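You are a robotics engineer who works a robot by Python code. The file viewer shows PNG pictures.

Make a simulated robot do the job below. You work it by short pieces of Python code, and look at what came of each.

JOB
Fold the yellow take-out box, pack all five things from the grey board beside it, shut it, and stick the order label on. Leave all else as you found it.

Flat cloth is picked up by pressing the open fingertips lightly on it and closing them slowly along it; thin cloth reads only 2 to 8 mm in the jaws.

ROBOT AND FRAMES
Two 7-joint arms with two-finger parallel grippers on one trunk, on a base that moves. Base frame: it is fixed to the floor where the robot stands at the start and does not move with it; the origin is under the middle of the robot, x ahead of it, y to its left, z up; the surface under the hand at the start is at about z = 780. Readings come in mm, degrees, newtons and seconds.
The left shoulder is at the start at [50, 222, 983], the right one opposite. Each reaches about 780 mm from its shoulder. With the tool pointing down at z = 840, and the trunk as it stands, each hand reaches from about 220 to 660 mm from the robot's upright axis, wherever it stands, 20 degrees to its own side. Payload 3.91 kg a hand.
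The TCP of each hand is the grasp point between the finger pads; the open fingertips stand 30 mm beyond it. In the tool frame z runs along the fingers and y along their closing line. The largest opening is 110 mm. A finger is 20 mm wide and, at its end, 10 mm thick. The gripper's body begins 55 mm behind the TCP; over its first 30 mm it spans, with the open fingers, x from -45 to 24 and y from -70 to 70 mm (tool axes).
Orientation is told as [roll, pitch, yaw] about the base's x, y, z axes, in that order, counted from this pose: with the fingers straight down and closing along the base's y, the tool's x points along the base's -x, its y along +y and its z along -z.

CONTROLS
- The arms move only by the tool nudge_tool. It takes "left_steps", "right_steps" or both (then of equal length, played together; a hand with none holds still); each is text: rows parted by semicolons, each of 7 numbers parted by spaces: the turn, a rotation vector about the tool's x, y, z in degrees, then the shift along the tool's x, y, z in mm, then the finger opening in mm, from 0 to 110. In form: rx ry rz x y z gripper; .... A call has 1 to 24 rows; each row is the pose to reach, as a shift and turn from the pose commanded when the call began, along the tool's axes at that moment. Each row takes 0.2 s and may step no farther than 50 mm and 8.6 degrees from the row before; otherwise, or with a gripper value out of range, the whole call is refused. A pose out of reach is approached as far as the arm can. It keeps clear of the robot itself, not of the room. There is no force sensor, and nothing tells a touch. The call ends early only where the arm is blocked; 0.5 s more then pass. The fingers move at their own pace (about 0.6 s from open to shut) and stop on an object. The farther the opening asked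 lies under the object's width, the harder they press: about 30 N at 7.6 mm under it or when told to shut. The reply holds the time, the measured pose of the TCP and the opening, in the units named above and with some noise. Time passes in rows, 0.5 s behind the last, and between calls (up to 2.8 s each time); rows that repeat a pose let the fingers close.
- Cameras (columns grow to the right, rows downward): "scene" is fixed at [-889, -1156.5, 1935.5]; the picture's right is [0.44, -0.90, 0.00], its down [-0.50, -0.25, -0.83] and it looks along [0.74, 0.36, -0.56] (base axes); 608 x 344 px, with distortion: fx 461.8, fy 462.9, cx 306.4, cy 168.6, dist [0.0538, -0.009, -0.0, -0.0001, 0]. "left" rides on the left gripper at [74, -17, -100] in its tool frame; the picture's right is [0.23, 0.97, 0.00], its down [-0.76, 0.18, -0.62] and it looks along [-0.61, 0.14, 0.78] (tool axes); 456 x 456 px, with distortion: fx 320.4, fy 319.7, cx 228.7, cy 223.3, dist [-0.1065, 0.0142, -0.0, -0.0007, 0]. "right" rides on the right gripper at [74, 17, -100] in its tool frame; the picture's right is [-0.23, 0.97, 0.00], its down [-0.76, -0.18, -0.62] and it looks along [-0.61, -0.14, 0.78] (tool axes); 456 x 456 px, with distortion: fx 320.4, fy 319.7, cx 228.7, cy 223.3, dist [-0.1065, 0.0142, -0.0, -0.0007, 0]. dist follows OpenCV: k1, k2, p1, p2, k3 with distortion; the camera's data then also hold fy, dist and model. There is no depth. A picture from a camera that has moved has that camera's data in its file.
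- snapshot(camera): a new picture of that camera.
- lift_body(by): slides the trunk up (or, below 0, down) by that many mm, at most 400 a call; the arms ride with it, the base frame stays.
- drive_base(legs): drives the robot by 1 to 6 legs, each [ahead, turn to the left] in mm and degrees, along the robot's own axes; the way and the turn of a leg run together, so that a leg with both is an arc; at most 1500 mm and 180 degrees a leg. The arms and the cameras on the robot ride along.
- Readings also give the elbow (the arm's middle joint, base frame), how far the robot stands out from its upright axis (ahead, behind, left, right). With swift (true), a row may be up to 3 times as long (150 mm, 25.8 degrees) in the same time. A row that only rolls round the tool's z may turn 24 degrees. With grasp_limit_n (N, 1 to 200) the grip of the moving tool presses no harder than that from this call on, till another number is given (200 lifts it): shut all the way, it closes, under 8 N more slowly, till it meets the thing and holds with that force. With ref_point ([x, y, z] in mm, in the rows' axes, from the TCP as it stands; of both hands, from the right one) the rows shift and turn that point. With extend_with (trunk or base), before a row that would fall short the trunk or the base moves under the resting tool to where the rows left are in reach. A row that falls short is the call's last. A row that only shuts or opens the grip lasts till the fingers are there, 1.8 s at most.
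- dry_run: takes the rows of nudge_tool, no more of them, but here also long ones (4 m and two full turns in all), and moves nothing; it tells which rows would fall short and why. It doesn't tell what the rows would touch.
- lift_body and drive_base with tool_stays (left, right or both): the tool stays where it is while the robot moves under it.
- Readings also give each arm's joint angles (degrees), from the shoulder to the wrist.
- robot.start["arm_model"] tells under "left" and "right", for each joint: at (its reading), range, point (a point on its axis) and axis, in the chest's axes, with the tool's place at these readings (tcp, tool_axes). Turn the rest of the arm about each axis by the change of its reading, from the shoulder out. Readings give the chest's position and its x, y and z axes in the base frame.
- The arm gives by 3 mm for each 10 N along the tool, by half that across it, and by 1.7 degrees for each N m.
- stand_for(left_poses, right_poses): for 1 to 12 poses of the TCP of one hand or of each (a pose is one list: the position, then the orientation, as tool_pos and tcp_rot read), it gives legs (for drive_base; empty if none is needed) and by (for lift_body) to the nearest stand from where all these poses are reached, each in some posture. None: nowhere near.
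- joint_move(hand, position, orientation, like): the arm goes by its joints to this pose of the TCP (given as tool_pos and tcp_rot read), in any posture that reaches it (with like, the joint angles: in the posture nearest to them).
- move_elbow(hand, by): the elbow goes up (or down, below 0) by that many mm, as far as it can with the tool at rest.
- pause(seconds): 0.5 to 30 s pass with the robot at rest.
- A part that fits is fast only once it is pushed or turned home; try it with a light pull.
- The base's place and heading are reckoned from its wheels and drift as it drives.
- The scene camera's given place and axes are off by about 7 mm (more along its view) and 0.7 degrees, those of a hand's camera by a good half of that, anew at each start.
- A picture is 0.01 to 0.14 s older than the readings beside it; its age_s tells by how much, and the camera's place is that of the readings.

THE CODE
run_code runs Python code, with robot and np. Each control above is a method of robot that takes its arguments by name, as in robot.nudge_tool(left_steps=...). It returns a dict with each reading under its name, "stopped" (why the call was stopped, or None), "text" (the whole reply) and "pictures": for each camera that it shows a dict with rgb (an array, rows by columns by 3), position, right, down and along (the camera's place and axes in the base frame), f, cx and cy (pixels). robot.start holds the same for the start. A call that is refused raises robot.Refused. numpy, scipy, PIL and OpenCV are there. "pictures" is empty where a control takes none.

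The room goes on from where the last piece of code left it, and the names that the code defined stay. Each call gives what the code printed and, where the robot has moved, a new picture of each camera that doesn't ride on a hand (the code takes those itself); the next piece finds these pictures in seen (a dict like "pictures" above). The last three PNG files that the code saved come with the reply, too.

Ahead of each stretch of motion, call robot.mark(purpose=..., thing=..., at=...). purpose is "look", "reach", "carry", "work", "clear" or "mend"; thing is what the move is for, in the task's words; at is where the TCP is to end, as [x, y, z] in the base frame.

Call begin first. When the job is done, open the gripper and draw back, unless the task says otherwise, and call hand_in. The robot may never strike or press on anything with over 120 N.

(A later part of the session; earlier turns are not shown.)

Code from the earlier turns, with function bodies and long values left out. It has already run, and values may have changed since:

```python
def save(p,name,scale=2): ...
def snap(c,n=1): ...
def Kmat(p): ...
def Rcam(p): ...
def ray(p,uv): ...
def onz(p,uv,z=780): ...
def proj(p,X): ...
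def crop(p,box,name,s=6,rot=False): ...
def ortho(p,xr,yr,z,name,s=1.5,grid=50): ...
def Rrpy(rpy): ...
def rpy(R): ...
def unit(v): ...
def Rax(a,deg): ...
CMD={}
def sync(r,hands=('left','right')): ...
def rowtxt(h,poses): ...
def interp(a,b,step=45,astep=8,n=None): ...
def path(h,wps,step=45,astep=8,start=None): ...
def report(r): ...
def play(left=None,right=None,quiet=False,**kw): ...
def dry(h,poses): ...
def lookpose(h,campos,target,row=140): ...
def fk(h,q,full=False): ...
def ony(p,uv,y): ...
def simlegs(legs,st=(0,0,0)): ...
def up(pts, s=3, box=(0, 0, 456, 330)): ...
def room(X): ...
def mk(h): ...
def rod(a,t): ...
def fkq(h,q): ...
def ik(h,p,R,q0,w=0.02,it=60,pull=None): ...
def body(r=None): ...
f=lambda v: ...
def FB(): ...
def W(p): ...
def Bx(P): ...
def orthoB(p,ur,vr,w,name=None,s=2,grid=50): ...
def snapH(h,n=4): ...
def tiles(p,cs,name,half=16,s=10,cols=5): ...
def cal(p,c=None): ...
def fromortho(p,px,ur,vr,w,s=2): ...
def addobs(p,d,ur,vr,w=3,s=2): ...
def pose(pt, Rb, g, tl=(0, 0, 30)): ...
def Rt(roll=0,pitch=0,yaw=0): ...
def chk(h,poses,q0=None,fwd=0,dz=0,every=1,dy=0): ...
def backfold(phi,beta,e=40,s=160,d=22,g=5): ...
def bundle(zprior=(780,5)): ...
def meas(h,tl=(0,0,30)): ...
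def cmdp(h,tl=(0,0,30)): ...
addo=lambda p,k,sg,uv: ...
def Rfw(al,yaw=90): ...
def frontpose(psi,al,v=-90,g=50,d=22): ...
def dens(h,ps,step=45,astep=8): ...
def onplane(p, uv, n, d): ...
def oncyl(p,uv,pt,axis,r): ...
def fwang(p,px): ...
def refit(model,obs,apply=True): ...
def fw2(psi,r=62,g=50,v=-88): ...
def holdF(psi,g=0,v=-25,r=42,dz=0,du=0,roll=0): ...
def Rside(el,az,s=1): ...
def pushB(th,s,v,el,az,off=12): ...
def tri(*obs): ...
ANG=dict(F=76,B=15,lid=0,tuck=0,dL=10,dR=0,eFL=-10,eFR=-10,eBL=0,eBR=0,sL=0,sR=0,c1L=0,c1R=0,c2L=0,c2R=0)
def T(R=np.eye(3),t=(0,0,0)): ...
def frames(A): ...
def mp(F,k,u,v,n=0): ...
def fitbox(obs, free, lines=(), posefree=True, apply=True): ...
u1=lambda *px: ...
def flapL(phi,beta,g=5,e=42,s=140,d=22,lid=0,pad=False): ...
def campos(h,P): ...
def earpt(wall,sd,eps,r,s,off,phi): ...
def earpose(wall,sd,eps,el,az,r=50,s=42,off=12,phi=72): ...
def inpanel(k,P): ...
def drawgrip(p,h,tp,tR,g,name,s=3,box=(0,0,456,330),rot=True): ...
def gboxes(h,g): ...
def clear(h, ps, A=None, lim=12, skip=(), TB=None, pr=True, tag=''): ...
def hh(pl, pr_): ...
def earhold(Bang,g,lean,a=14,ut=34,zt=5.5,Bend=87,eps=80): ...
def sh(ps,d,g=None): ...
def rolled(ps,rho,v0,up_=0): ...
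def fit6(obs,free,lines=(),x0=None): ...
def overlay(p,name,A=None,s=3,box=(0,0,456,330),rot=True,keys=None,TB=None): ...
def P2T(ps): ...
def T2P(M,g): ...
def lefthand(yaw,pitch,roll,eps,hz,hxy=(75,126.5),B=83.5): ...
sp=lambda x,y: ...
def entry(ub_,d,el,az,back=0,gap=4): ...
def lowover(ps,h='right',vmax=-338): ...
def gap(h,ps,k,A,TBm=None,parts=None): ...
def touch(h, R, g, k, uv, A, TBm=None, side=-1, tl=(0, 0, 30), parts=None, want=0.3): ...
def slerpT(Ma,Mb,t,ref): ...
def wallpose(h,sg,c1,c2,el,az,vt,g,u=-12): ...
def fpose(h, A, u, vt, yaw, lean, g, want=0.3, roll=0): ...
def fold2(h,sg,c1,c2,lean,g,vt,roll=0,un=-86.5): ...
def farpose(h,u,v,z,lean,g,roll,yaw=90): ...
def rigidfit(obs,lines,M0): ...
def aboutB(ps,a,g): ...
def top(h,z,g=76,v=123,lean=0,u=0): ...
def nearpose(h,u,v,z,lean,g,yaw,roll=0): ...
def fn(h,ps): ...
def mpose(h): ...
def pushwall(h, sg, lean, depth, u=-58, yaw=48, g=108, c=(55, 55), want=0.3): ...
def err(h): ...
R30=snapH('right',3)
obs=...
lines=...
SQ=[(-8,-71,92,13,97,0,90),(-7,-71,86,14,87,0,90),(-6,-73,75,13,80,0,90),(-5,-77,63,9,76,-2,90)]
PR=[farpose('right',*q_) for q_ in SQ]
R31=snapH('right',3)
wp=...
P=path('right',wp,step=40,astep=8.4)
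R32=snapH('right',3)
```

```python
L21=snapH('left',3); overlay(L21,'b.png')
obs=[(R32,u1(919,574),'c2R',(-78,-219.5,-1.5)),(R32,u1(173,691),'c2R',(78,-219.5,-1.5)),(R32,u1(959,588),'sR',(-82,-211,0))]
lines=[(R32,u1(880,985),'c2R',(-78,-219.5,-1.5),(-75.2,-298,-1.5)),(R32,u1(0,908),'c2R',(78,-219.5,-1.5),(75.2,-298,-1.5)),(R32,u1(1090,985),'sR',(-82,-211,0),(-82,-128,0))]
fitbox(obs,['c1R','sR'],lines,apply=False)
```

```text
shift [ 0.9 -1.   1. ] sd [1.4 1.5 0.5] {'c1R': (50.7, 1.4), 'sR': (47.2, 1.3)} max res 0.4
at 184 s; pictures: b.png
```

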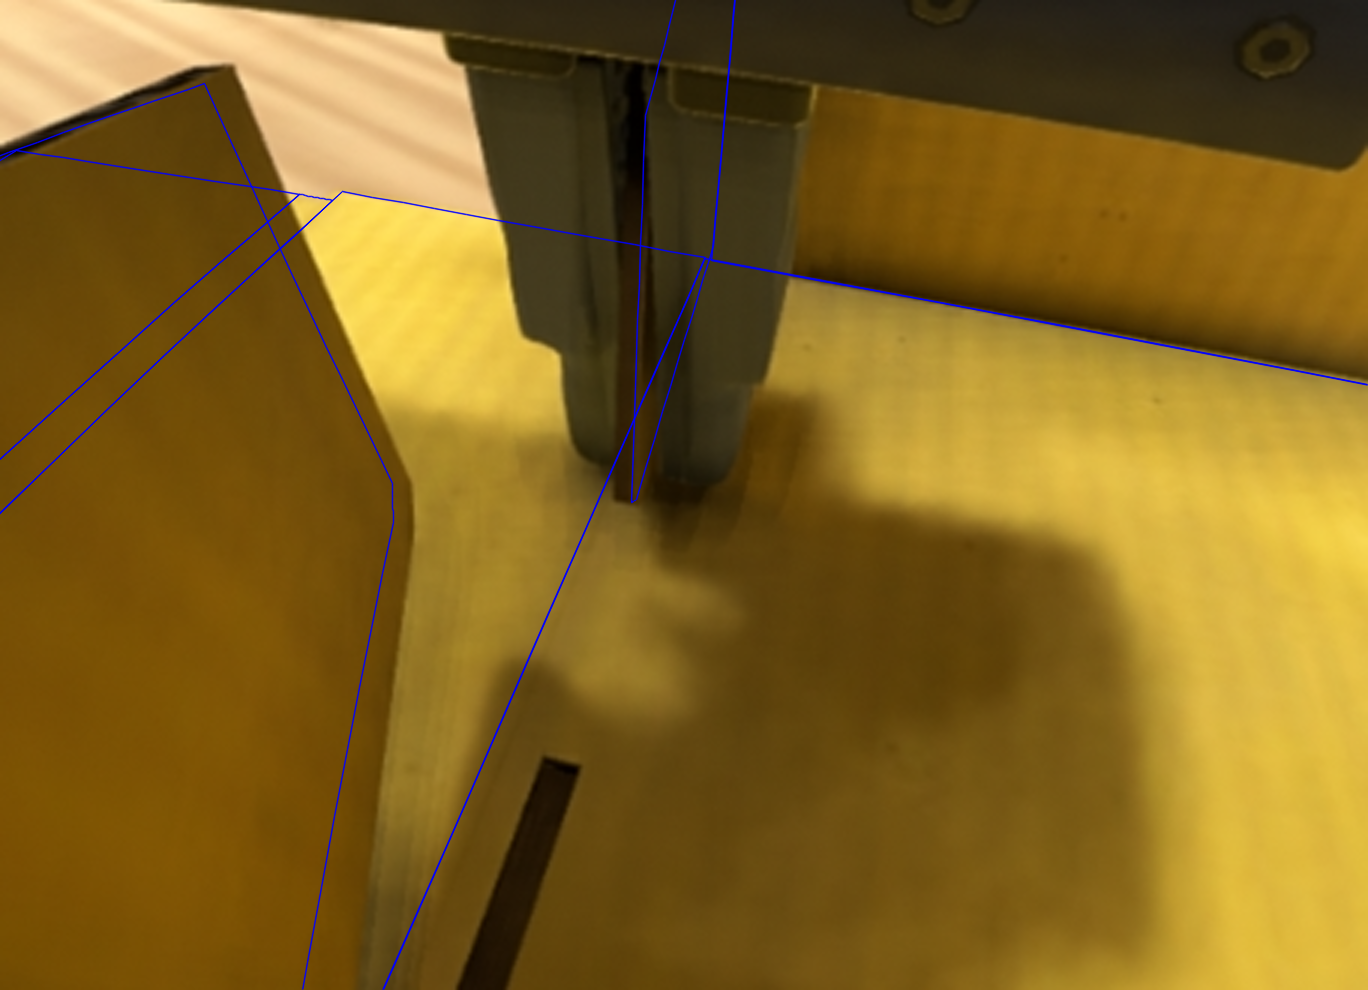

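```python
fitbox(obs,['c1R','sR'],lines)
s0=47; cc=(50,50); kw=dict(u=-80,yaw=77,g=76,c=cc)
PR=[pushwall('right',s0,32,22,want=12,**kw),pushwall('right',s0,32,22,**kw),pushwall('right',57,32,20,**kw),pushwall('right',68,31,20,**kw),pushwall('right',79,30,21,**kw),pushwall('right',90,28,22,**kw)]
P=path('right',PR,step=25,astep=8.4); print(len(P))
robot.mark(purpose='work',thing='right side wall of the box',at=list(PR[-1][0]))
r=play(right=P[:-2],quiet=True); print(err('right').round(1))
if np.linalg.norm(err('right'))<4: r=play(right=P[-2:],quiet=True)
print(err('right').round(1),fn('right',mpose('right')))
R33=snapH('right',3); overlay(R33,'a.png',A=dict(ANG,sR=90,c1R=45,c2R=45,eFR=95,eBR=90),keys=('c1R','c2R','F','base','eFR','eBR'))
```

```text
shift [ 0.9 -1.   1. ] sd [1.4 1.5 0.5] {'c1R': (50.7, 1.4), 'sR': (47.2, 1.3)} max res 0.4
47 far [  -2. -191.   85.] near [ -69. -206.   43.] c2R:tip++8
47 far [  -2. -179.   85.] near [ -69. -194.   43.] sR:tip-+1,fin-+0 c1R:tip-+3,fin-+3 c2R:tip++2,fin-+8
57 far [  -3. -167.   96.] near [ -70. -182.   53.] sR:tip-+0,fin-+0 c1R:tip-+3,fin-+4 c2R:tip++7,tip-+8,fin-+8
68 far [  -2. -153.  102.] near [ -70. -168.   61.] sR:tip-+0,fin-+1 c1R:tip-+3,fin-+4 c2R:tip-+9,fin-+8
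79 far [  -1. -138.  105.] near [ -70. -154.   65.] sR:tip-+1,fin-+0 c1R:tip-+3,fin-+4 c2R:fin-+9
90 far [  -0. -123.  103.] near [ -70. -140.   65.] F:fin-+7 eFR:tip-+3,fin-+4 sR:tip-+1,fin-+2 c1R:tip-+4,fin-+4
6
[-1.8 -1.2 -0.6]
[-1.3 -1.7  0.4] far [  -2. -125.  103.] near [ -71. -141.   66.]
at 186 s; pictures: scene, a.png
```

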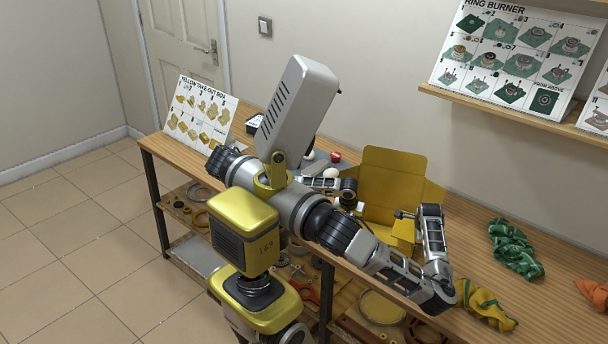

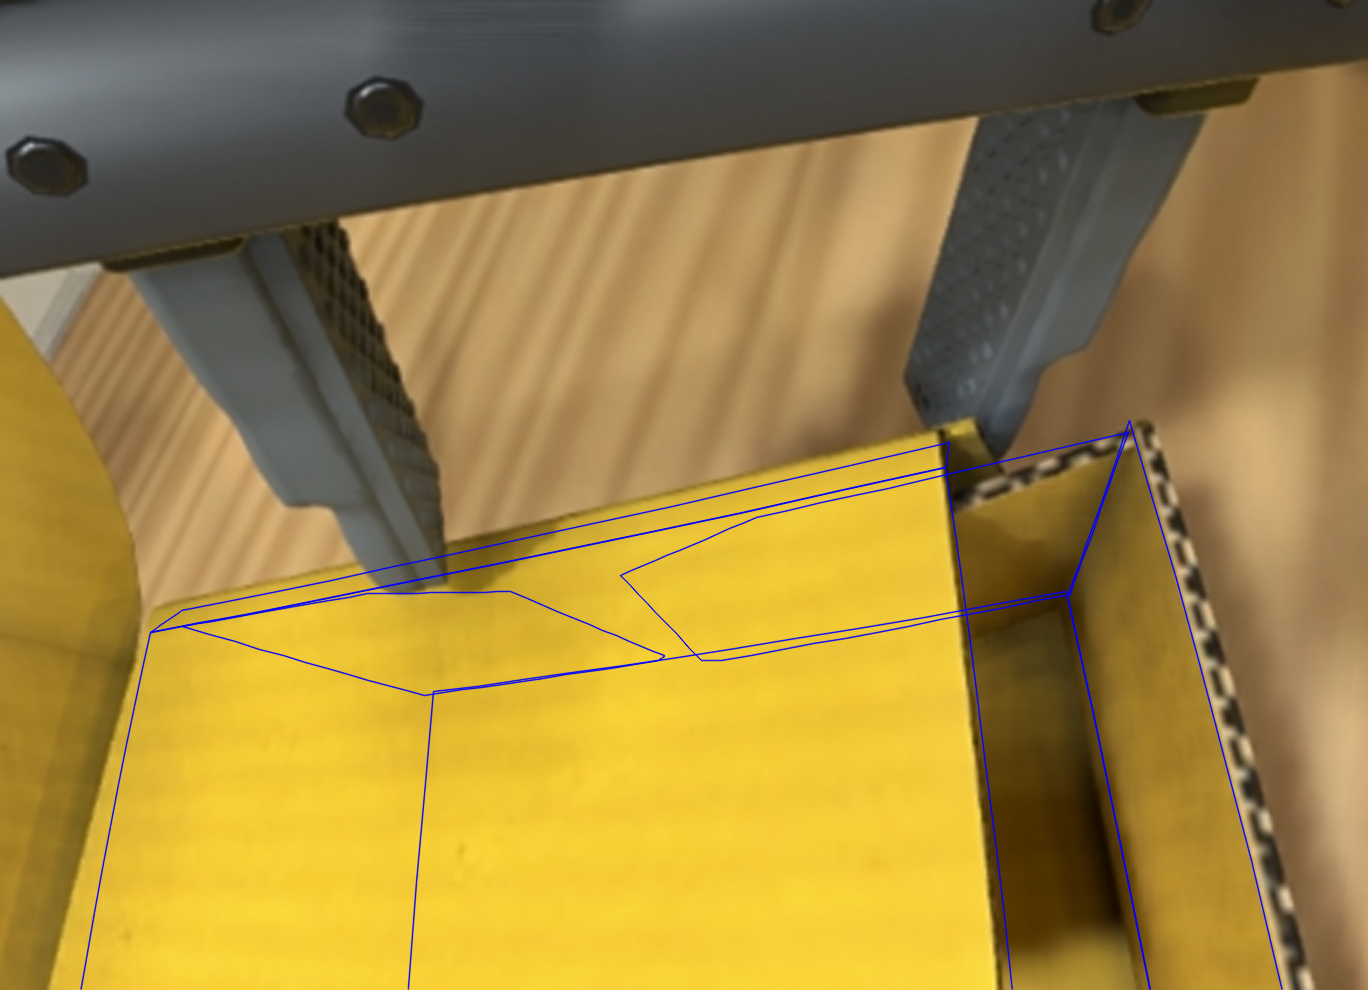

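```python
ANG.update(sR=88,c1R=42,c2R=44,F=75,eFR=103,eBR=92)
obs=[(R33,u1(940,446),'c2R',(-78,-219.5,-1.5)),(R33,u1(974,421),'sR',(-82,-211,0)),(R33,u1(1143,425),'F',(-162.5,-127,0)),(R33,u1(1062,612),'base',(-80,-125,1.5))]
lines=[(R33,u1(995,985),'c2R',(-78,-219.5,-1.5),(-75.2,-298,-1.5)),(R33,u1(50,985),'c2R',(78,-219.5,-1.5),(75.2,-298,-1.5)),(R33,u1(140,650),'c2R',(78,-219.5,-1.5),(75.2,-298,-1.5)),(R33,u1(1300,985),'F',(-162.5,100,0),(-162.5,-100,0)),(R33,u1(1137,985),'base',(-80,100,1.5),(-80,-100,1.5)),(R33,u1(955,502),'eFR',(-157.6,-177.8,0),(-160,-126.5,0)),(R33,u1(155,606),'sR',(70,-211,-1.5),(-70,-211,-1.5))]
fitbox(obs,['c1R','c2R','sR','F','eFR'],lines,posefree=False)
F_=frames(ANG)
for k,m in (('c2R',(0,-298)),('c2R',(0,-219.5)),('sR',(0,-211)),('eFR',(-157.6,-177.8))): print(k,mp(F_,k,*m).round(1))
r=play(right=[nearpose('right',-73,-138,65,20.5,76,77)],quiet=True); print(err('right').round(1),fn('right',mpose('right')))
for i in range(2):
    if err('right')[2]>1.6: break
    r=play(right=[sh(CMD['right'],(0,0,-3))],quiet=True); print(err('right').round(1),fn('right',mpose('right')))
R34=snapH('right',3); overlay(R34,'a.png',keys=('c1R','c2R','F','base','eFR','eBR'))
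```

```text
shift [ 0.  0. -0.] sd [0. 0. 0.] {'c1R': (44.9, 7.5), 'c2R': (42.4, 8.0), 'sR': (88.9, 0.5), 'F': (74.8, 0.5), 'eFR': (104.1, 2.3)} max res 1.3
c2R [  0.  -45.4  95.9]
c2R [   0.  -123.7   90.6]
sR [   0.  -129.6   84.5]
eFR [ -53.5 -114.    88. ]
[-0.2 -1.7 -0.1] far [   1. -123.   94.] near [ -73. -140.   65.]
[-0.3 -1.7  2.7] far [   1. -123.   94.] near [ -73. -140.   64.]
at 187 s; pictures: scene, a.png
```

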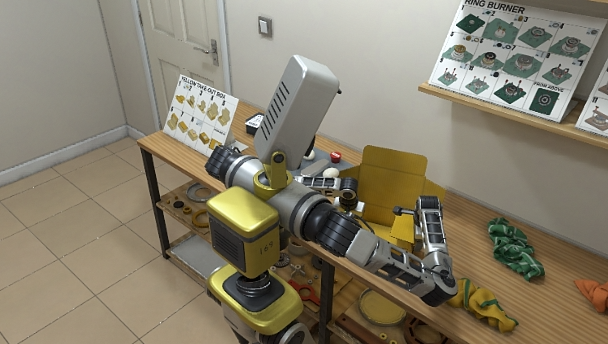

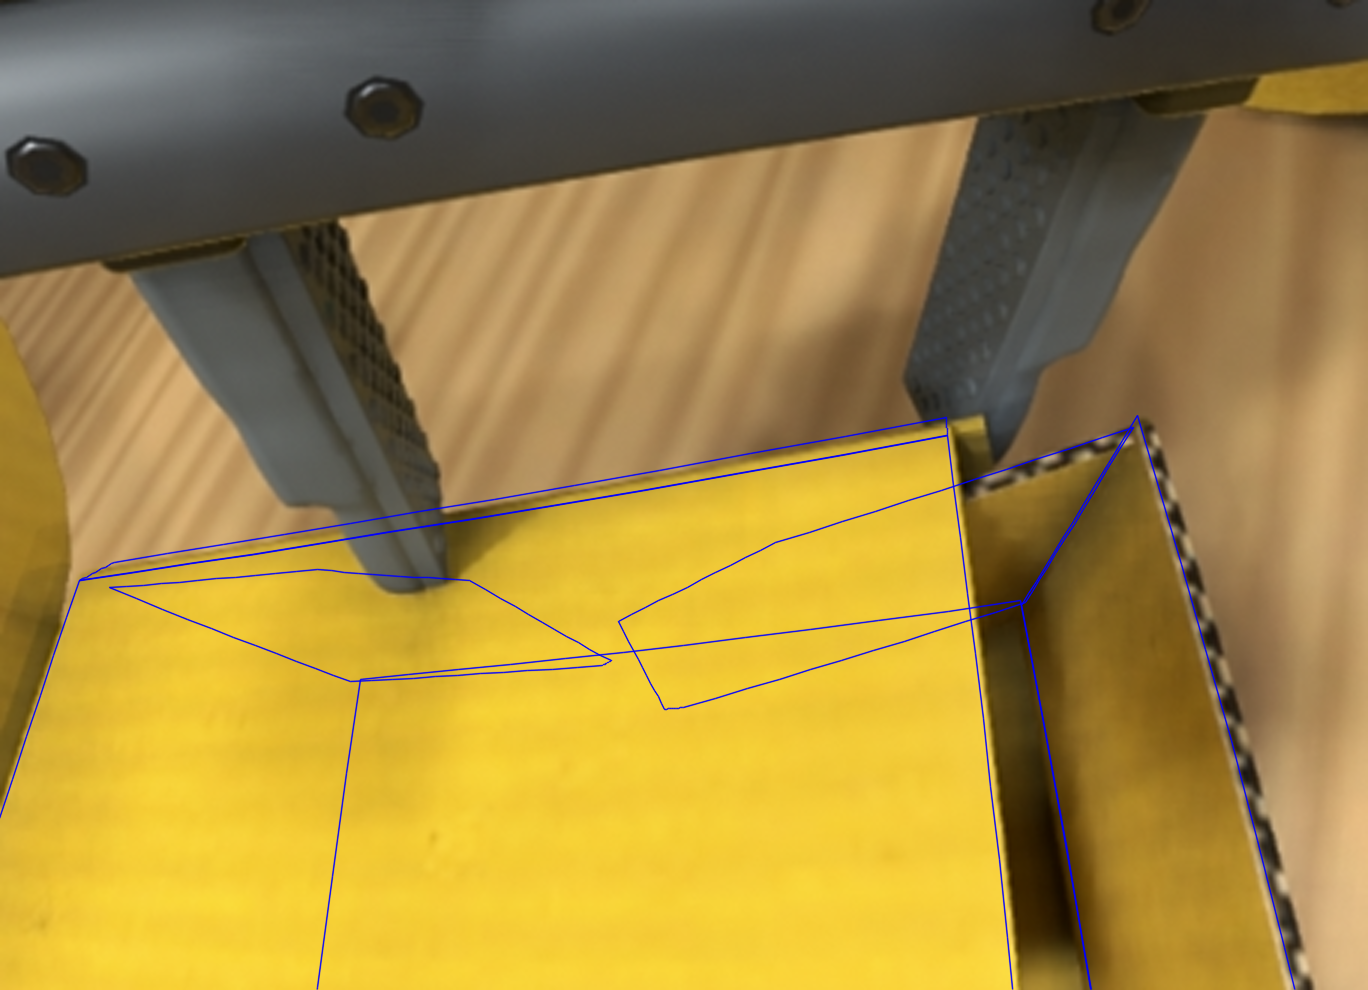

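```python
c0=cmdp('right',(0,43,30)); print(c0.round(1)); v0=c0[1]; z0=c0[2]+0.7
SQ=[(0,v0,z0,20.5,84,0,76),(-1,v0,z0,20.5,92,0,76),(-2,v0,z0,20.5,100,0,77),(-3,v0,z0,20,108,0,81),(-3,v0,z0,20,108,0,89),(-3,v0,z0,20,108,0,97)]
PR=[farpose('right',*q_) for q_ in SQ]
for ps in PR: clear('right',ps,lim=9,tag=fn('right',ps))
robot.mark(purpose='work',thing='front wall of the box',at=list(PR[-1][0]))
r=play(right=PR,quiet=True); print(err('right').round(1),fn('right',mpose('right')))
R35=snapH('right',2); overlay(R35,'b.png',keys=('c1R','c2R','F','base','eFR'))
if np.linalg.norm(err('right')[:2])<4:
    PR=[farpose('right',-3,v0,z0-1.2,20,100,0,97),farpose('right',-2,v0+0.5,z0-3,19,92,0,97),farpose('right',-1,v0+1,z0-4.5,18,85,0,97)]
    print([fn('right',p) for p in PR])
    r=play(right=PR,quiet=True); print(err('right').round(1),fn('right',mpose('right')))
R36=snapH('right',3); overlay(R36,'a.png',A=dict(ANG,F=87,c1R=70,c2R=35,eFR=92),keys=('c1R','c2R','F','base','eFR','eBR'))
```

```text
[   0.9 -120.9   90.4]
far [   0. -121.   91.] near [ -81. -141.   60.] F:tip-+6,fin-+6 eFR:tip-+7,fin-+7 sR:tip++3,tip-+1,fin-+8 c1R:tip+-2 c2R:tip+-2
far [  -1. -121.   91.] near [ -89. -143.   57.] F:tip-+6,fin-+6 eFR:tip-+6,fin-+7 sR:tip++3 c1R:tip+-2 c2R:tip+-3
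far [  -2. -121.   91.] near [ -98. -143.   54.] F:tip-+6,fin-+8 eFR:tip-+6,fin-+8 sR:tip++3 c1R:tip+-2 c2R:tip+-3
far [  -3. -121.   91.] near [-108. -138.   52.] sR:tip++4 c1R:tip+-2 c2R:tip+-2
far [  -3. -121.   91.] near [-109. -123.   52.] sR:tip++3 c1R:tip+-2 c2R:tip+-2
far [  -3. -121.   91.] near [-108. -108.   52.] sR:tip++3 c1R:tip+-2 c2R:tip+-3
[-0.5 -0.8  4.1] far [  -3. -122.   96.] near [-108. -109.   56.]
['far [  -3. -121.   90.] near [-101. -109.   54.]', 'far [  -2. -120.   88.] near [ -93. -109.   56.]', 'far [  -1. -120.   87.] near [ -86. -110.   59.]']
[-1.3 -0.2 -0. ] far [  -2. -120.   87.] near [ -87. -110.   59.]
at 190 s; pictures: scene, b.png, a.png
```

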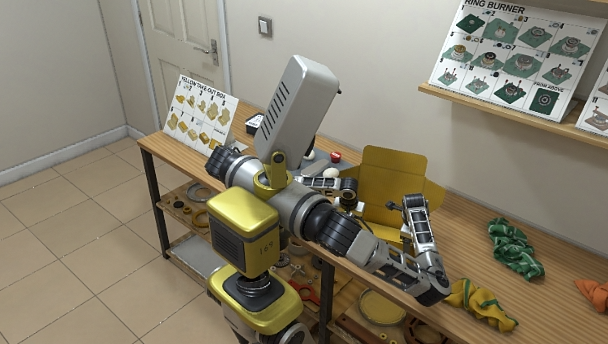

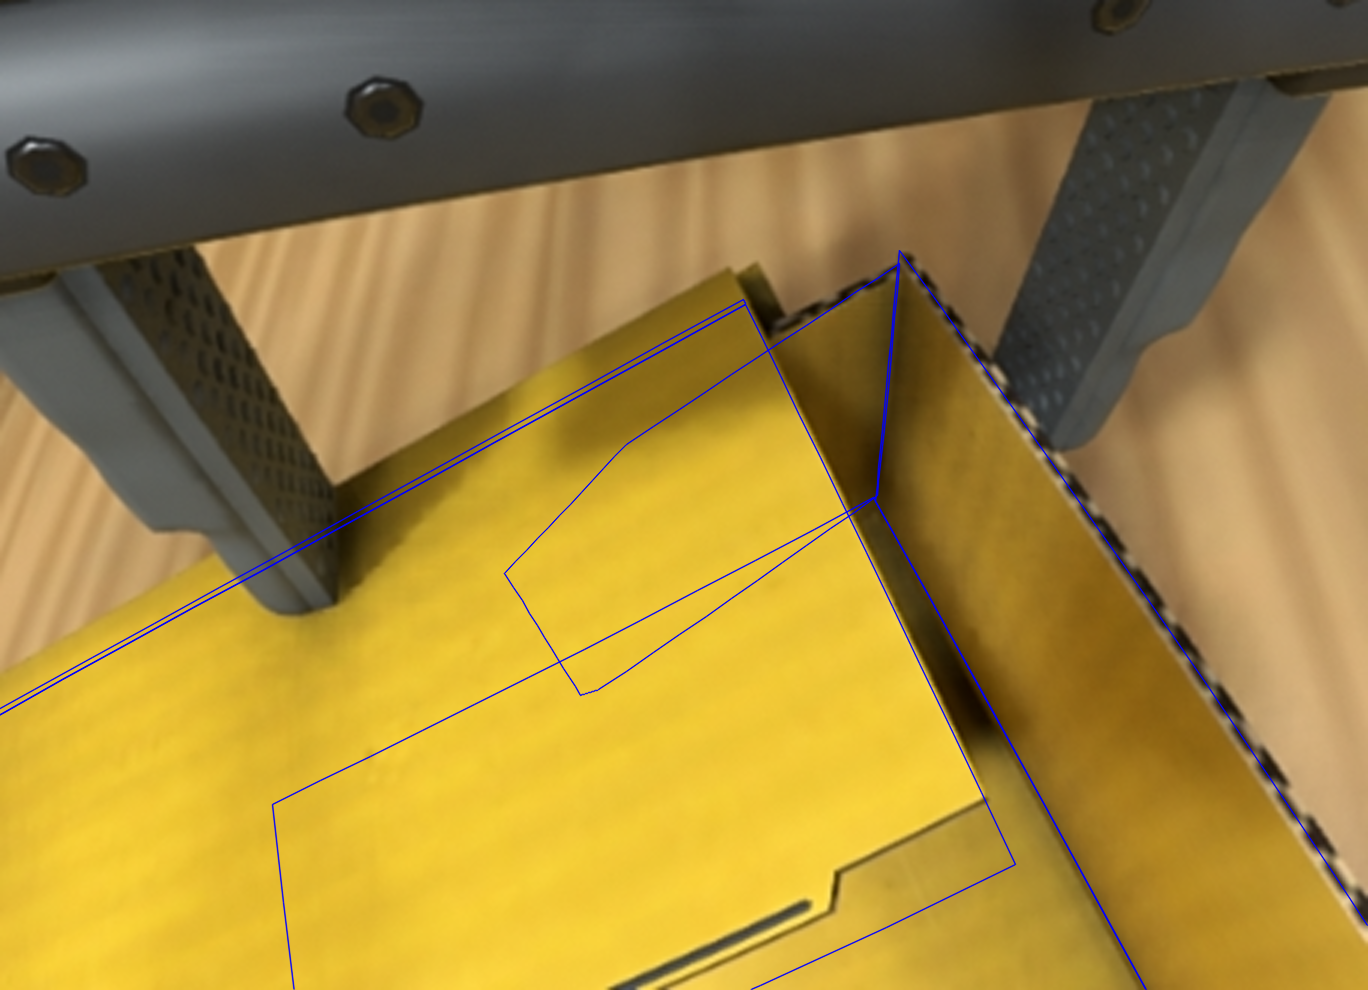

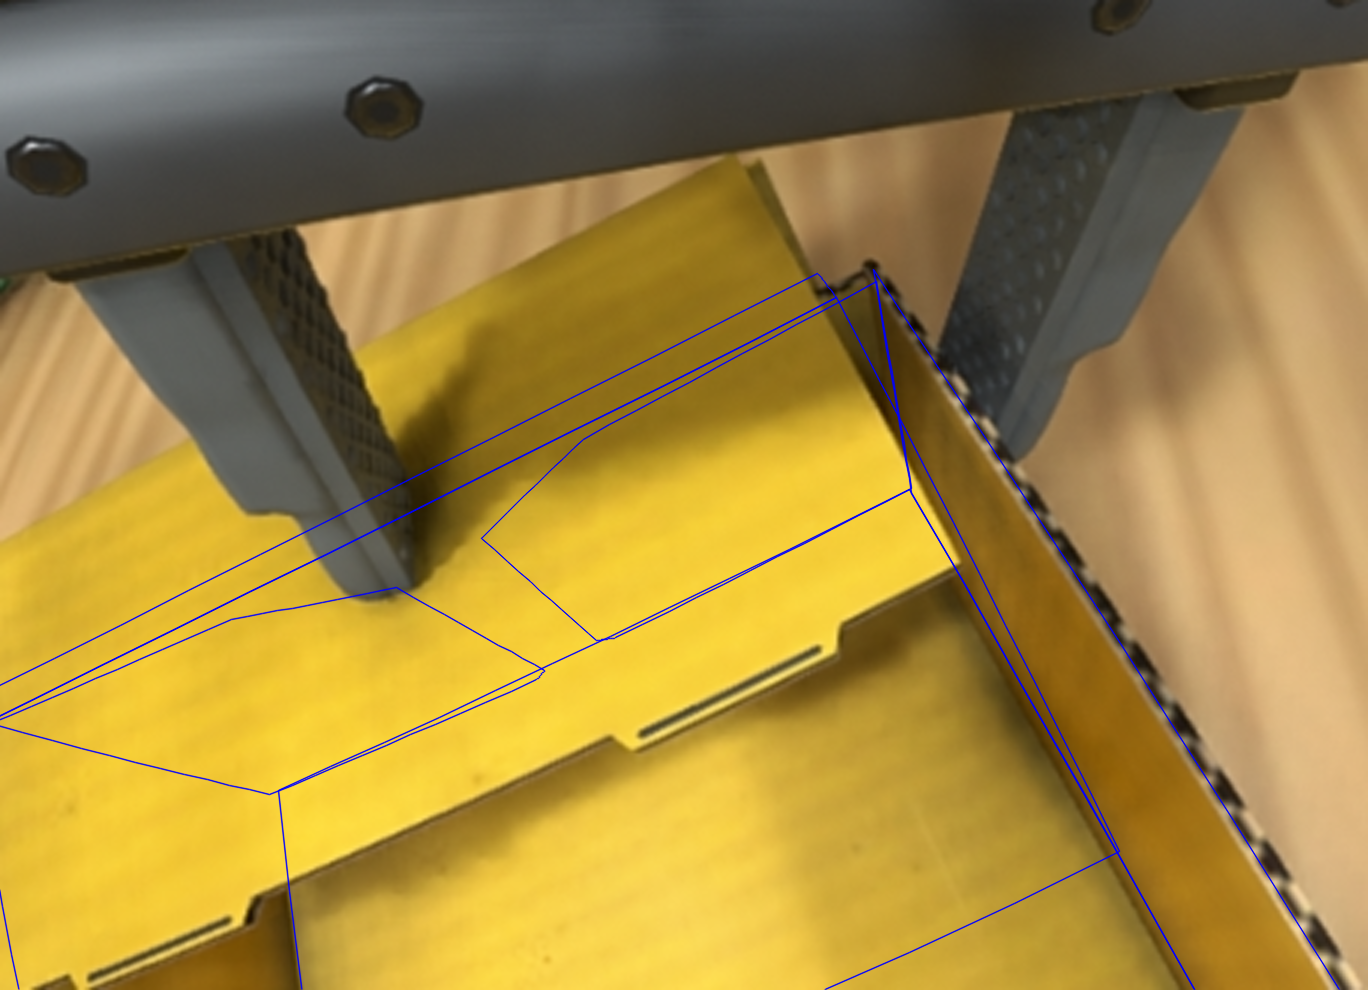

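```python
ANG.update(sR=47,c1R=51,c2R=50,F=77,eFR=80,eBR=82)
def pushfar(h,sg,roll,depth,u=0,yaw=97,lean=12,g=108,c=(50,50),want=0.3):
    s=1 if h=='left' else -1; n='L' if s>0 else 'R'; A=dict(ANG,**{'s'+n:sg,'c1'+n:c[0],'c2'+n:c[1]})
    cn=mp(frames(A),'s'+n,u,s*211,-1.5); off=50.
    for it in range(30):
        ps=farpose(h,u,cn[1]+s*off,cn[2]-depth,lean,g,roll,yaw); d=min(gap(h,ps,k+n,A,parts=('tip+','fin+') if s<0 else ('tip-','fin-')) for k in ('s','c1'))-want
        if d<0.15: break
        off-=d
    clear(h,ps,dict(A,**{'eF'+n:max(sg,79),'eB'+n:max(sg,82)}),lim=9,tag=f'{sg} '+fn(h,ps))
    return ps
wp=[farpose('right',-3,-126,108,17,100,0,97),farpose('right',-3,-160,112,15,108,4,97),farpose('right',-2,-203,84,12,108,8,97)]
P0=path('right',wp,step=40)
for ps in P0: clear('right',ps,lim=9,tag=fn('right',ps))
PR=[pushfar('right',47,10,20,want=13),pushfar('right',47,10,20),pushfar('right',58,4,19),pushfar('right',70,-4,18),pushfar('right',81,-12,17),pushfar('right',90,-19,17)]
P=P0+path('right',PR,start=P0[-1],step=30,astep=8.4); print(len(P),hh(CMD['left'],P[-1])); dry('right',P)
```

```text
far [  -3. -126.  108.] near [-103. -114.   77.] F:tip-+1 eFR:tip-+4 c2R:tip+-3
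far [  -3. -160.  112.] near [-111. -145.   84.] 
far [  -2. -182.   98.] near [-112. -166.   73.] 
far [  -2. -203.   84.] near [-112. -186.   63.] 
47 far [   0. -207.   41.] near [-110. -190.   20.] 
47 far [  -0. -195.   41.] near [-110. -177.   20.] sR:tip++1,fin++1 c1R:tip++1,fin++1 c2R:tip++6,fin++3
58 far [   0. -184.   52.] near [-110. -169.   30.] sR:tip++1,fin++1 c1R:tip++1,fin++1 c2R:tip++6,fin++3
70 far [  -0. -171.   61.] near [-110. -160.   37.] sR:tip++1,fin++0 c1R:tip++1,fin++0 c2R:tip++7,fin++4
81 far [   0. -159.   66.] near [-110. -151.   40.] sR:tip++1,fin++0 c1R:tip++1,fin++0 c2R:tip++8,fin++4
90 far [  -0. -149.   67.] near [-110. -144.   41.] sR:tip++2,fin++0 c1R:tip++2,fin++0 c2R:fin++5
11 (67, 'right.cam', 'left.body2')
every row is in reach
at 190 s; pictures: scene
```

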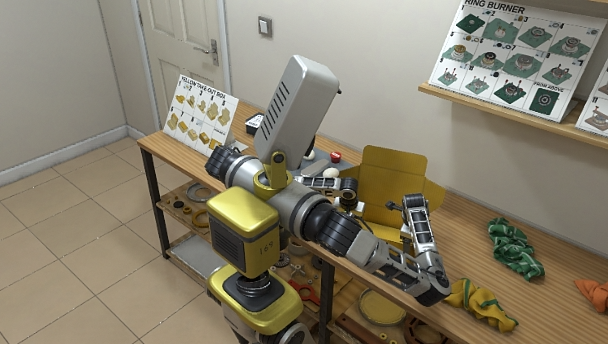

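```python
wp=[farpose('right',-5,-128,110,17,104,0,97),farpose('right',-6,-162,114,15,108,4,100),farpose('right',-6,-204,84,12,108,8,104)]
P0=path('right',wp,step=40)
PR=[pushfar('right',47,10,20,want=13,yaw=106,u=-6),pushfar('right',47,10,20,yaw=107,u=-6),pushfar('right',58,4,19,yaw=109,u=-6),pushfar('right',70,-4,18,yaw=112,u=-7),pushfar('right',81,-12,17,yaw=114,u=-8),pushfar('right',90,-19,17,yaw=116,u=-8)]
Psq=pushfar('right',90,-19,17,yaw=117,u=-7,g=88)
P=P0+path('right',PR,start=P0[-1],step=30,astep=8.5); print(len(P),hh(CMD['left'],P[-1])); d=dry('right',P+[Psq])
assert 'every row' in d['text']
robot.mark(purpose='mend',thing='right side wall of the box',at=list(Psq[0]))
r=play(right=P[:-3],quiet=True); print(err('right').round(1))
if np.linalg.norm(err('right'))<4.5: r=play(right=P[-3:]+interp(P[-1],Psq,n=2))
print(err('right').round(1),fn('right',mpose('right')))
R37=snapH('right',3); overlay(R37,'a.png',A=dict(ANG,sR=90,F=88,c1R=50,c2R=50,eFR=92,eBR=90),keys=('c1R','c2R','F','base','eFR','eBR'))
```

```text
47 far [  -6. -208.   41.] near [-112. -174.   23.] 
47 far [  -6. -196.   41.] near [-112. -160.   24.] sR:tip++1,fin++1 c1R:tip++1,fin++0 c2R:tip++6,fin++2
58 far [  -6. -185.   52.] near [-111. -148.   31.] sR:tip++1,fin++1 c1R:tip++1,fin++1 c2R:tip++7,fin++3
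70 far [  -7. -173.   61.] near [-109. -133.   35.] sR:tip++1,fin++0 c1R:tip++1,fin++0 c2R:tip++8,fin++3
81 far [  -8. -160.   66.] near [-109. -121.   34.] sR:tip++1,fin++0 c1R:tip++1,fin++0 c2R:tip++9,fin++3
90 far [  -8. -150.   67.] near [-107. -112.   30.] sR:tip++3,fin++0 c1R:tip++3,fin++0 c2R:fin++4
90 far [  -7. -151.   67.] near [ -88. -118.   36.] F:tip--5,fin--6,blk-+8 eFR:tip-+1,fin-+7 sR:tip++3,fin++0,tip-+8 c1R:tip++3,fin++0 c2R:fin++4
12 (43, 'right.cam', 'left.body2')
every row is in reach
[-1.3 -1.6 -0.9]
left [384.8, -730.1, 814.7] [0.2, -14.8, 6.4] open 2.3 err [ 0.7 -1.1 10.1] 1.7 q [44.3, 12.7, -63.5, 86.0, 29.8, -95.3, 81.4] elb [259.9, -459.6, 977.3]
right [331.8, -981.6, 857.0] [21.0, -16.8, -112.8] open 88.6 err [-2.  -1.4 -0.6] 0.5 q [42.9, 32.2, -57.0, 99.3, 25.4, -99.8, 140.9] elb [45.4, -1060.9, 997.8]
t 193.4 stopped None chest [-72.9, -641.9, 1180.4] base [-73.4, -638.0, -17.1]
[-2.1 -1.2 -0.6] far [  -9. -153.   67.] near [ -90. -119.   35.]
at 193 s; pictures: scene, a.png
```

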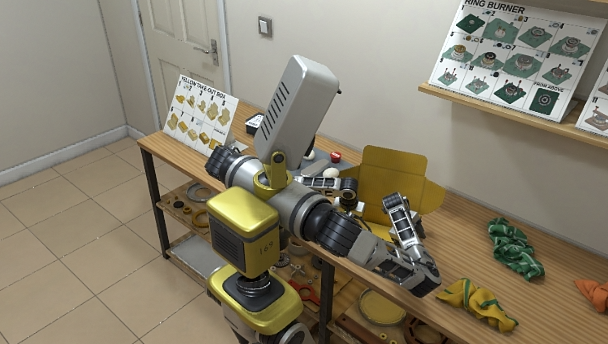

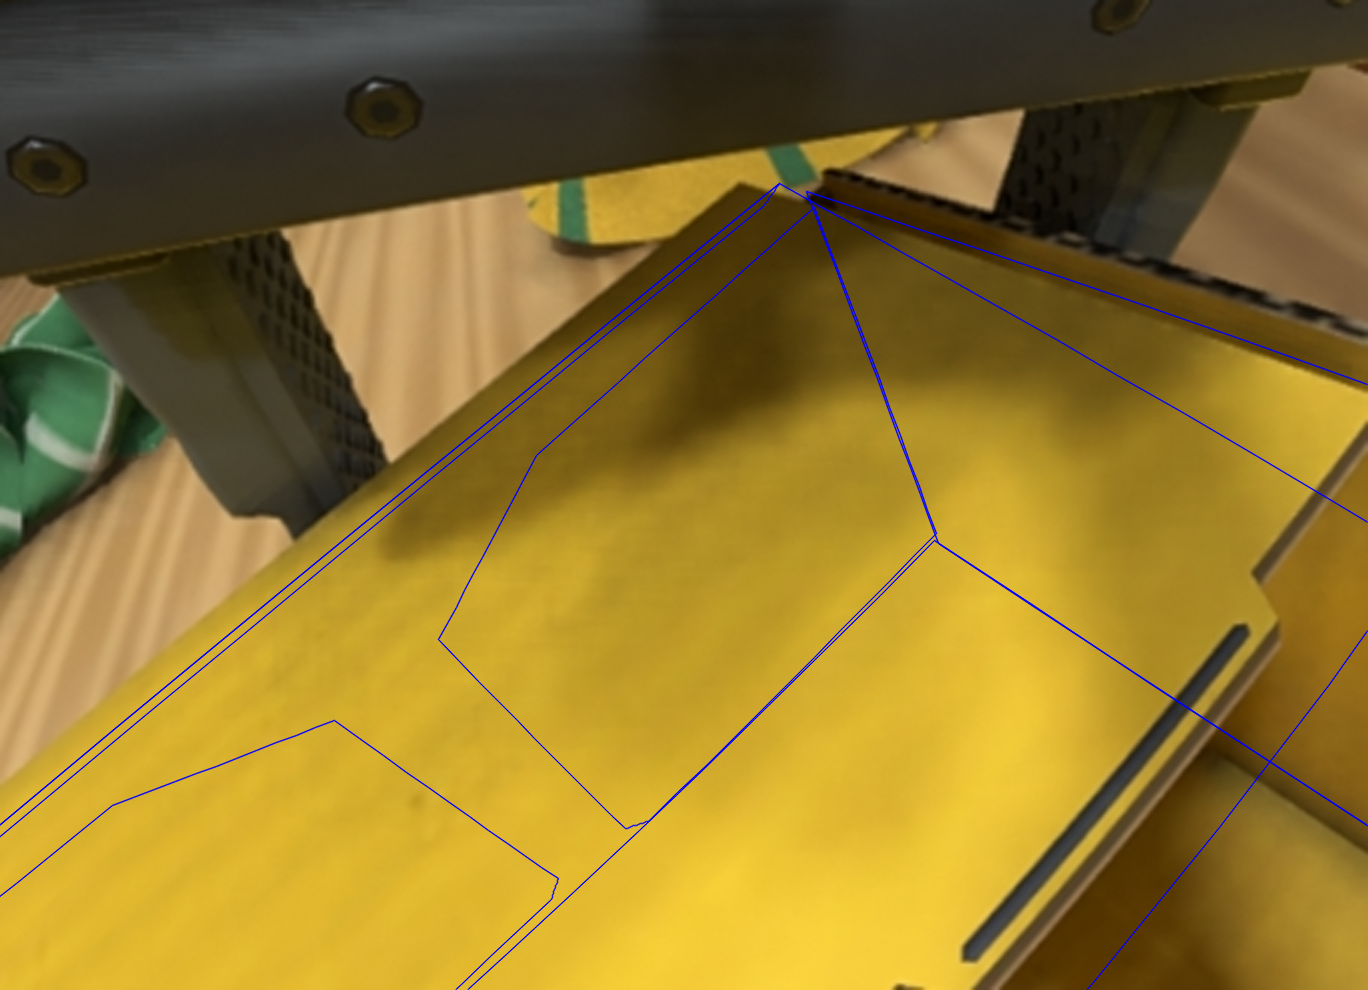

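```python
ANG.update(sR=87,c1R=45,c2R=46,F=85,eFR=92,eBR=92)
obs=[(R37,u1(741,183),'c2R',(-78,-219.5,-1.5)),(R37,u1(1253,573),'c2R',(-59,-298,-1.5)),(R37,u1(828,172),'F',(-162.5,-127,0))]
lines=[(R37,u1(1366,394),'c2R',(-78,-219.5,-1.5),(-75.2,-298,-1.5)),(R37,u1(1366,333),'F',(-162.5,100,0),(-162.5,-100,0)),(R37,u1(1222,757),'base',(-80,100,1.5),(-80,-100,1.5)),(R37,u1(1366,847),'base',(-80,100,1.5),(-80,-100,1.5)),(R37,u1(0,785),'c2R',(70,-219.5,-1.5),(-70,-219.5,-1.5))]
fitbox(obs,['c1R','sR','F'],lines,apply=False)
fitbox(obs,['c1R','sR','F'],lines,posefree=False)
F_=frames(ANG)
for k,m in (('c2R',(0,-298)),('c2R',(0,-219.5)),('sR',(0,-211))): print(k,mp(F_,k,*m).round(1))
def both(h,v,z,roll,yaw,lean,un=-83.5,u=-6,zt=None):
    # far tip at (u,v,z); opening chosen so that the near pad's foremost tip corner stands at un
    s=1 if h=='left' else -1; g=85.
    for it in range(8):
        ps=farpose(h,u,v,z,lean,g,roll,yaw); uu=max(Bx(ps[0]+ps[1]@[x,s*g/2,zz])[0] for x in (-10,10) for zz in (30,-5)); g+=uu-un
    return ps
CL=[(-143,79,-19,113,14),(-133,87,-19,108,15),(-121,85,-19,103,15),(-109,80.5,-18,98,14),(-97,68,-13,94,11),(-88,55,-8,91,6)]
AA=[dict(sR=91,c1R=50,c2R=42),dict(sR=91,c1R=88,c2R=5),dict(sR=90,c1R=90,c2R=19),dict(sR=90,c1R=90,c2R=20),dict(sR=90,c1R=75,c2R=62),dict(sR=90,c1R=70,c2R=70)]
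PR=[both('right',*q_) for q_ in CL]
for ps,A in zip(PR,AA): clear('right',ps,dict(A,F=89),lim=7,tag=f'g{ps[2]:.0f} '+fn('right',ps))
P=path('right',PR,astep=8.5); print(len(P),min(hh(CMD['left'],p)[0] for p in P)); dry('right',P)
```

```text
shift [1.5 0.1 0.8] sd [1.1 2.2 0.7] {'c1R': (43.4, 2.2), 'sR': (88.8, 1.5), 'F': (82.1, 1.0)} max res 0.7
shift [ 0. -0.  0.] sd [0. 0. 0.] {'c1R': (47.3, 1.2), 'sR': (87.1, 0.6), 'F': (84.5, 0.6)} max res 2.4
c2R [  0.  -47.8  90. ]
c2R [   0.  -126.3   90.5]
sR [   0.  -132.3   84.4]
g86 far [  -6. -143.   79.] near [ -87. -118.   47.] F:tip-+1,fin-+4 eFR:tip-+7 sR:tip++0 c1R:tip++1,fin++3 c2R:tip++4,fin++3
g83 far [  -6. -133.   87.] near [ -87. -116.   57.] F:tip-+1,fin-+5 eFR:tip-+6 sR:tip+-2,tip-+7 c1R:tip+-3 c2R:tip++2
g80 far [  -6. -121.   85.] near [ -86. -111.   58.] F:tip-+1,fin-+5 sR:tip++0 c1R:tip+-2 c2R:tip+-2
g77 far [  -6. -109.   81.] near [ -85. -105.   58.] F:tip-+0,fin-+5 c1R:tip+-1 c2R:tip+-2
g75 far [ -6. -97.  68.] near [-84. -95.  52.] F:tip-+0,fin-+3 c2R:tip+-1,tip-+6
g73 far [ -6. -88.  55.] near [-84. -88.  47.] F:tip-+0,fin-+2 c2R:tip+-2,tip-+6
6 34
every row is in reach
at 193 s; pictures: scene
```

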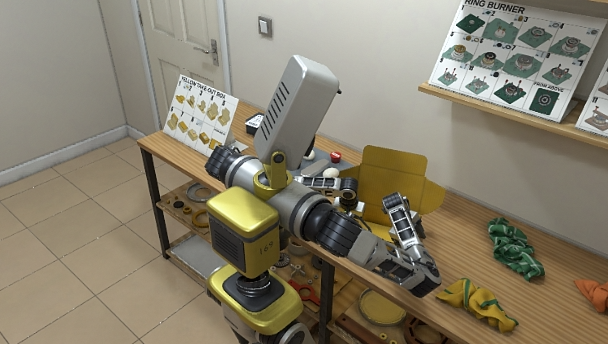

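```python
PR=[both('right',q_[0]+1,*q_[1:],un=-81.5,u=-4) for q_ in CL]
robot.mark(purpose='work',thing='right inner wall of the box',at=list(PR[-1][0]))
r=play(right=path('right',PR,astep=8.5))
print(err('right').round(1),fn('right',mpose('right')))
R38=snapH('right',3); overlay(R38,'a.png',A=dict(ANG,sR=88,F=89,c1R=70,c2R=70,eFR=92,eBR=90),keys=('c1R','c2R','F','base'))
```

```text
left [388.4, -717.9, 814.3] [2.1, -14.7, 7.7] open 4.1 err [ 4.3 11.1  9.7] 2.5 q [44.3, 13.6, -63.1, 85.6, 29.9, -96.7, 81.7] elb [257.0, -454.5, 978.1]
right [334.1, -968.7, 873.9] [9.3, -10.8, -90.8] open 78.4 err [ -2.4 -27.8  13.8] 6.8 q [47.4, 33.0, -55.0, 96.0, 41.8, -98.0, 119.3] elb [55.1, -1068.3, 1015.3]
t 195.3 stopped None chest [-75.7, -642.9, 1181.7] base [-73.3, -638.2, -17.1]
[ -5.3 -27.4  13.8] far [  -6. -120.   72.] near [ -88. -113.   59.]
at 195 s; pictures: scene, a.png
```

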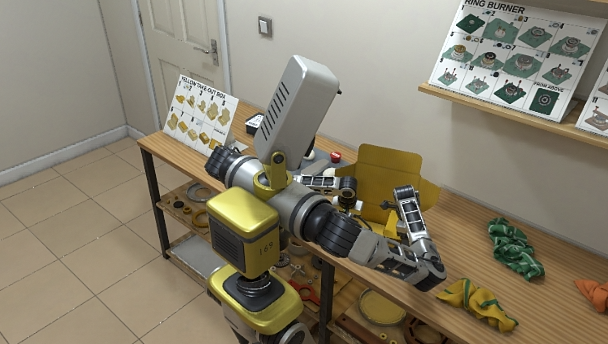

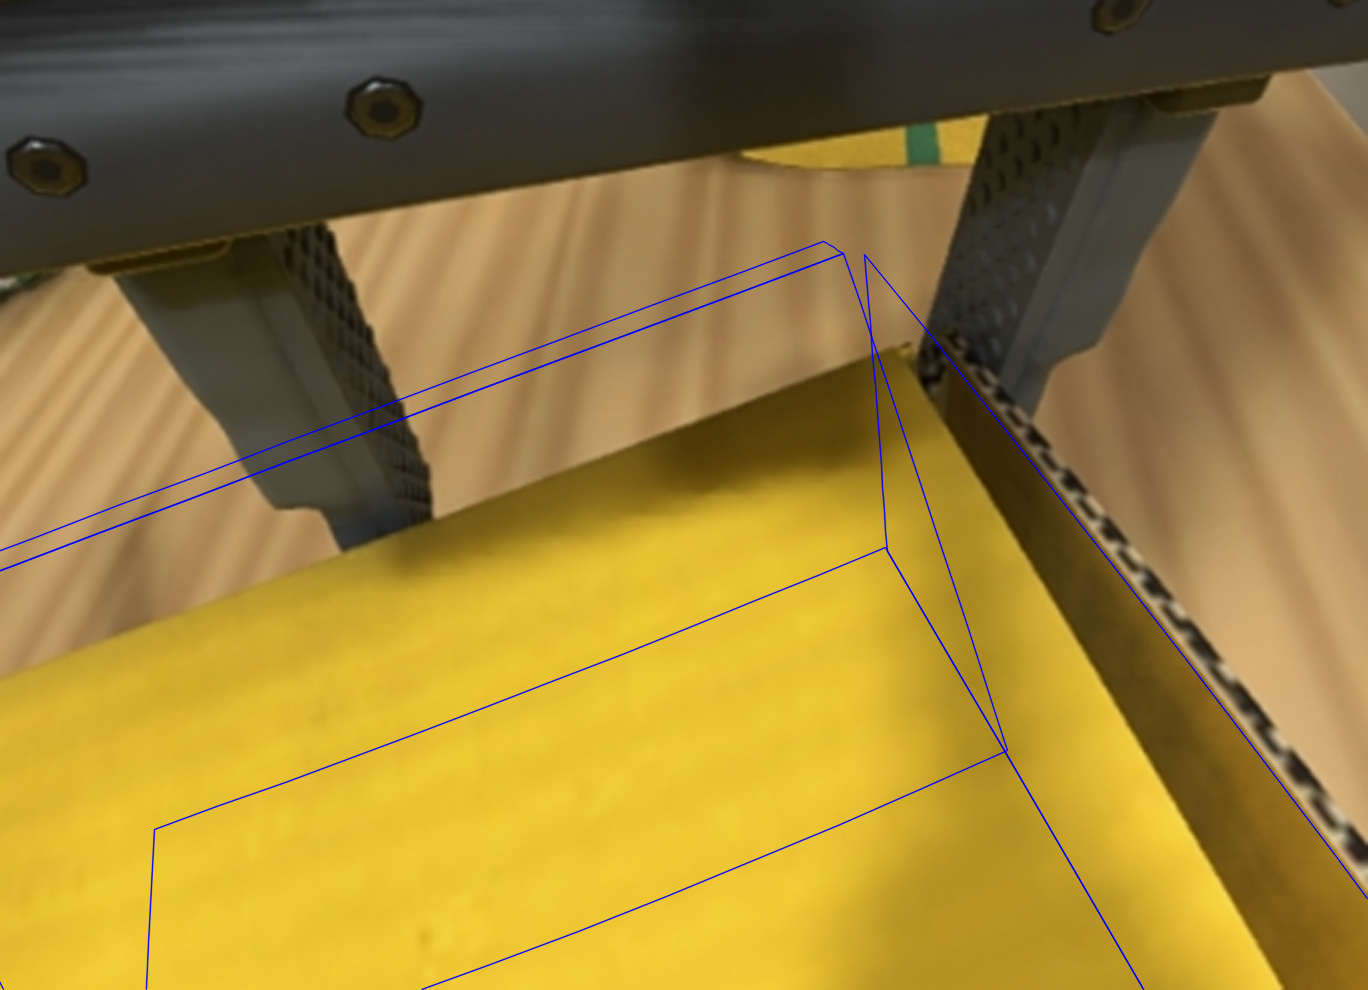

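```python
wp=[both('right',-122,68,-12,96,9,un=-85,u=-4),both('right',-137,69,-16,104,11,un=-85,u=-4),both('right',-146,70,-19,111,12,un=-85,u=-4)]
robot.mark(purpose='mend',thing='right side wall of the box',at=list(wp[-1][0]))
r=play(right=path('right',wp,astep=8.5,step=45))
print(err('right').round(1),fn('right',mpose('right')),err('left').round(1))
R39=snapH('right',3); overlay(R39,'a.png',A=dict(ANG,sR=88,F=87),keys=('c1R','c2R','F','base'))
L22=snapH('left',3); overlay(L22,'b.png')
S=snap('scene',4); crop(S,(300,130,480,290),'c.png',s=6)
```

```text
left [386.0, -725.3, 814.9] [1.6, -15.1, 7.0] open 3.9 err [ 1.9  3.7 10.3] 1.9 q [44.5, 12.5, -63.7, 85.3, 29.4, -96.3, 81.9] elb [257.9, -458.8, 980.5]
right [333.2, -979.6, 862.6] [19.5, -17.8, -106.4] open 88.4 err [-1.5  0.5  0.7] 0.5 q [44.7, 33.4, -58.5, 99.6, 28.0, -98.4, 135.7] elb [46.9, -1068.3, 1005.7]
t 196.6 stopped None chest [-74.2, -642.9, 1182.4] base [-73.3, -638.1, -17.1]
[-1.4  0.6  0.7] far [  -5. -146.   71.] near [ -90. -121.   42.] [ 2.3  3.5 10.3]
at 197 s; pictures: scene, a.png, b.png, c.png
```

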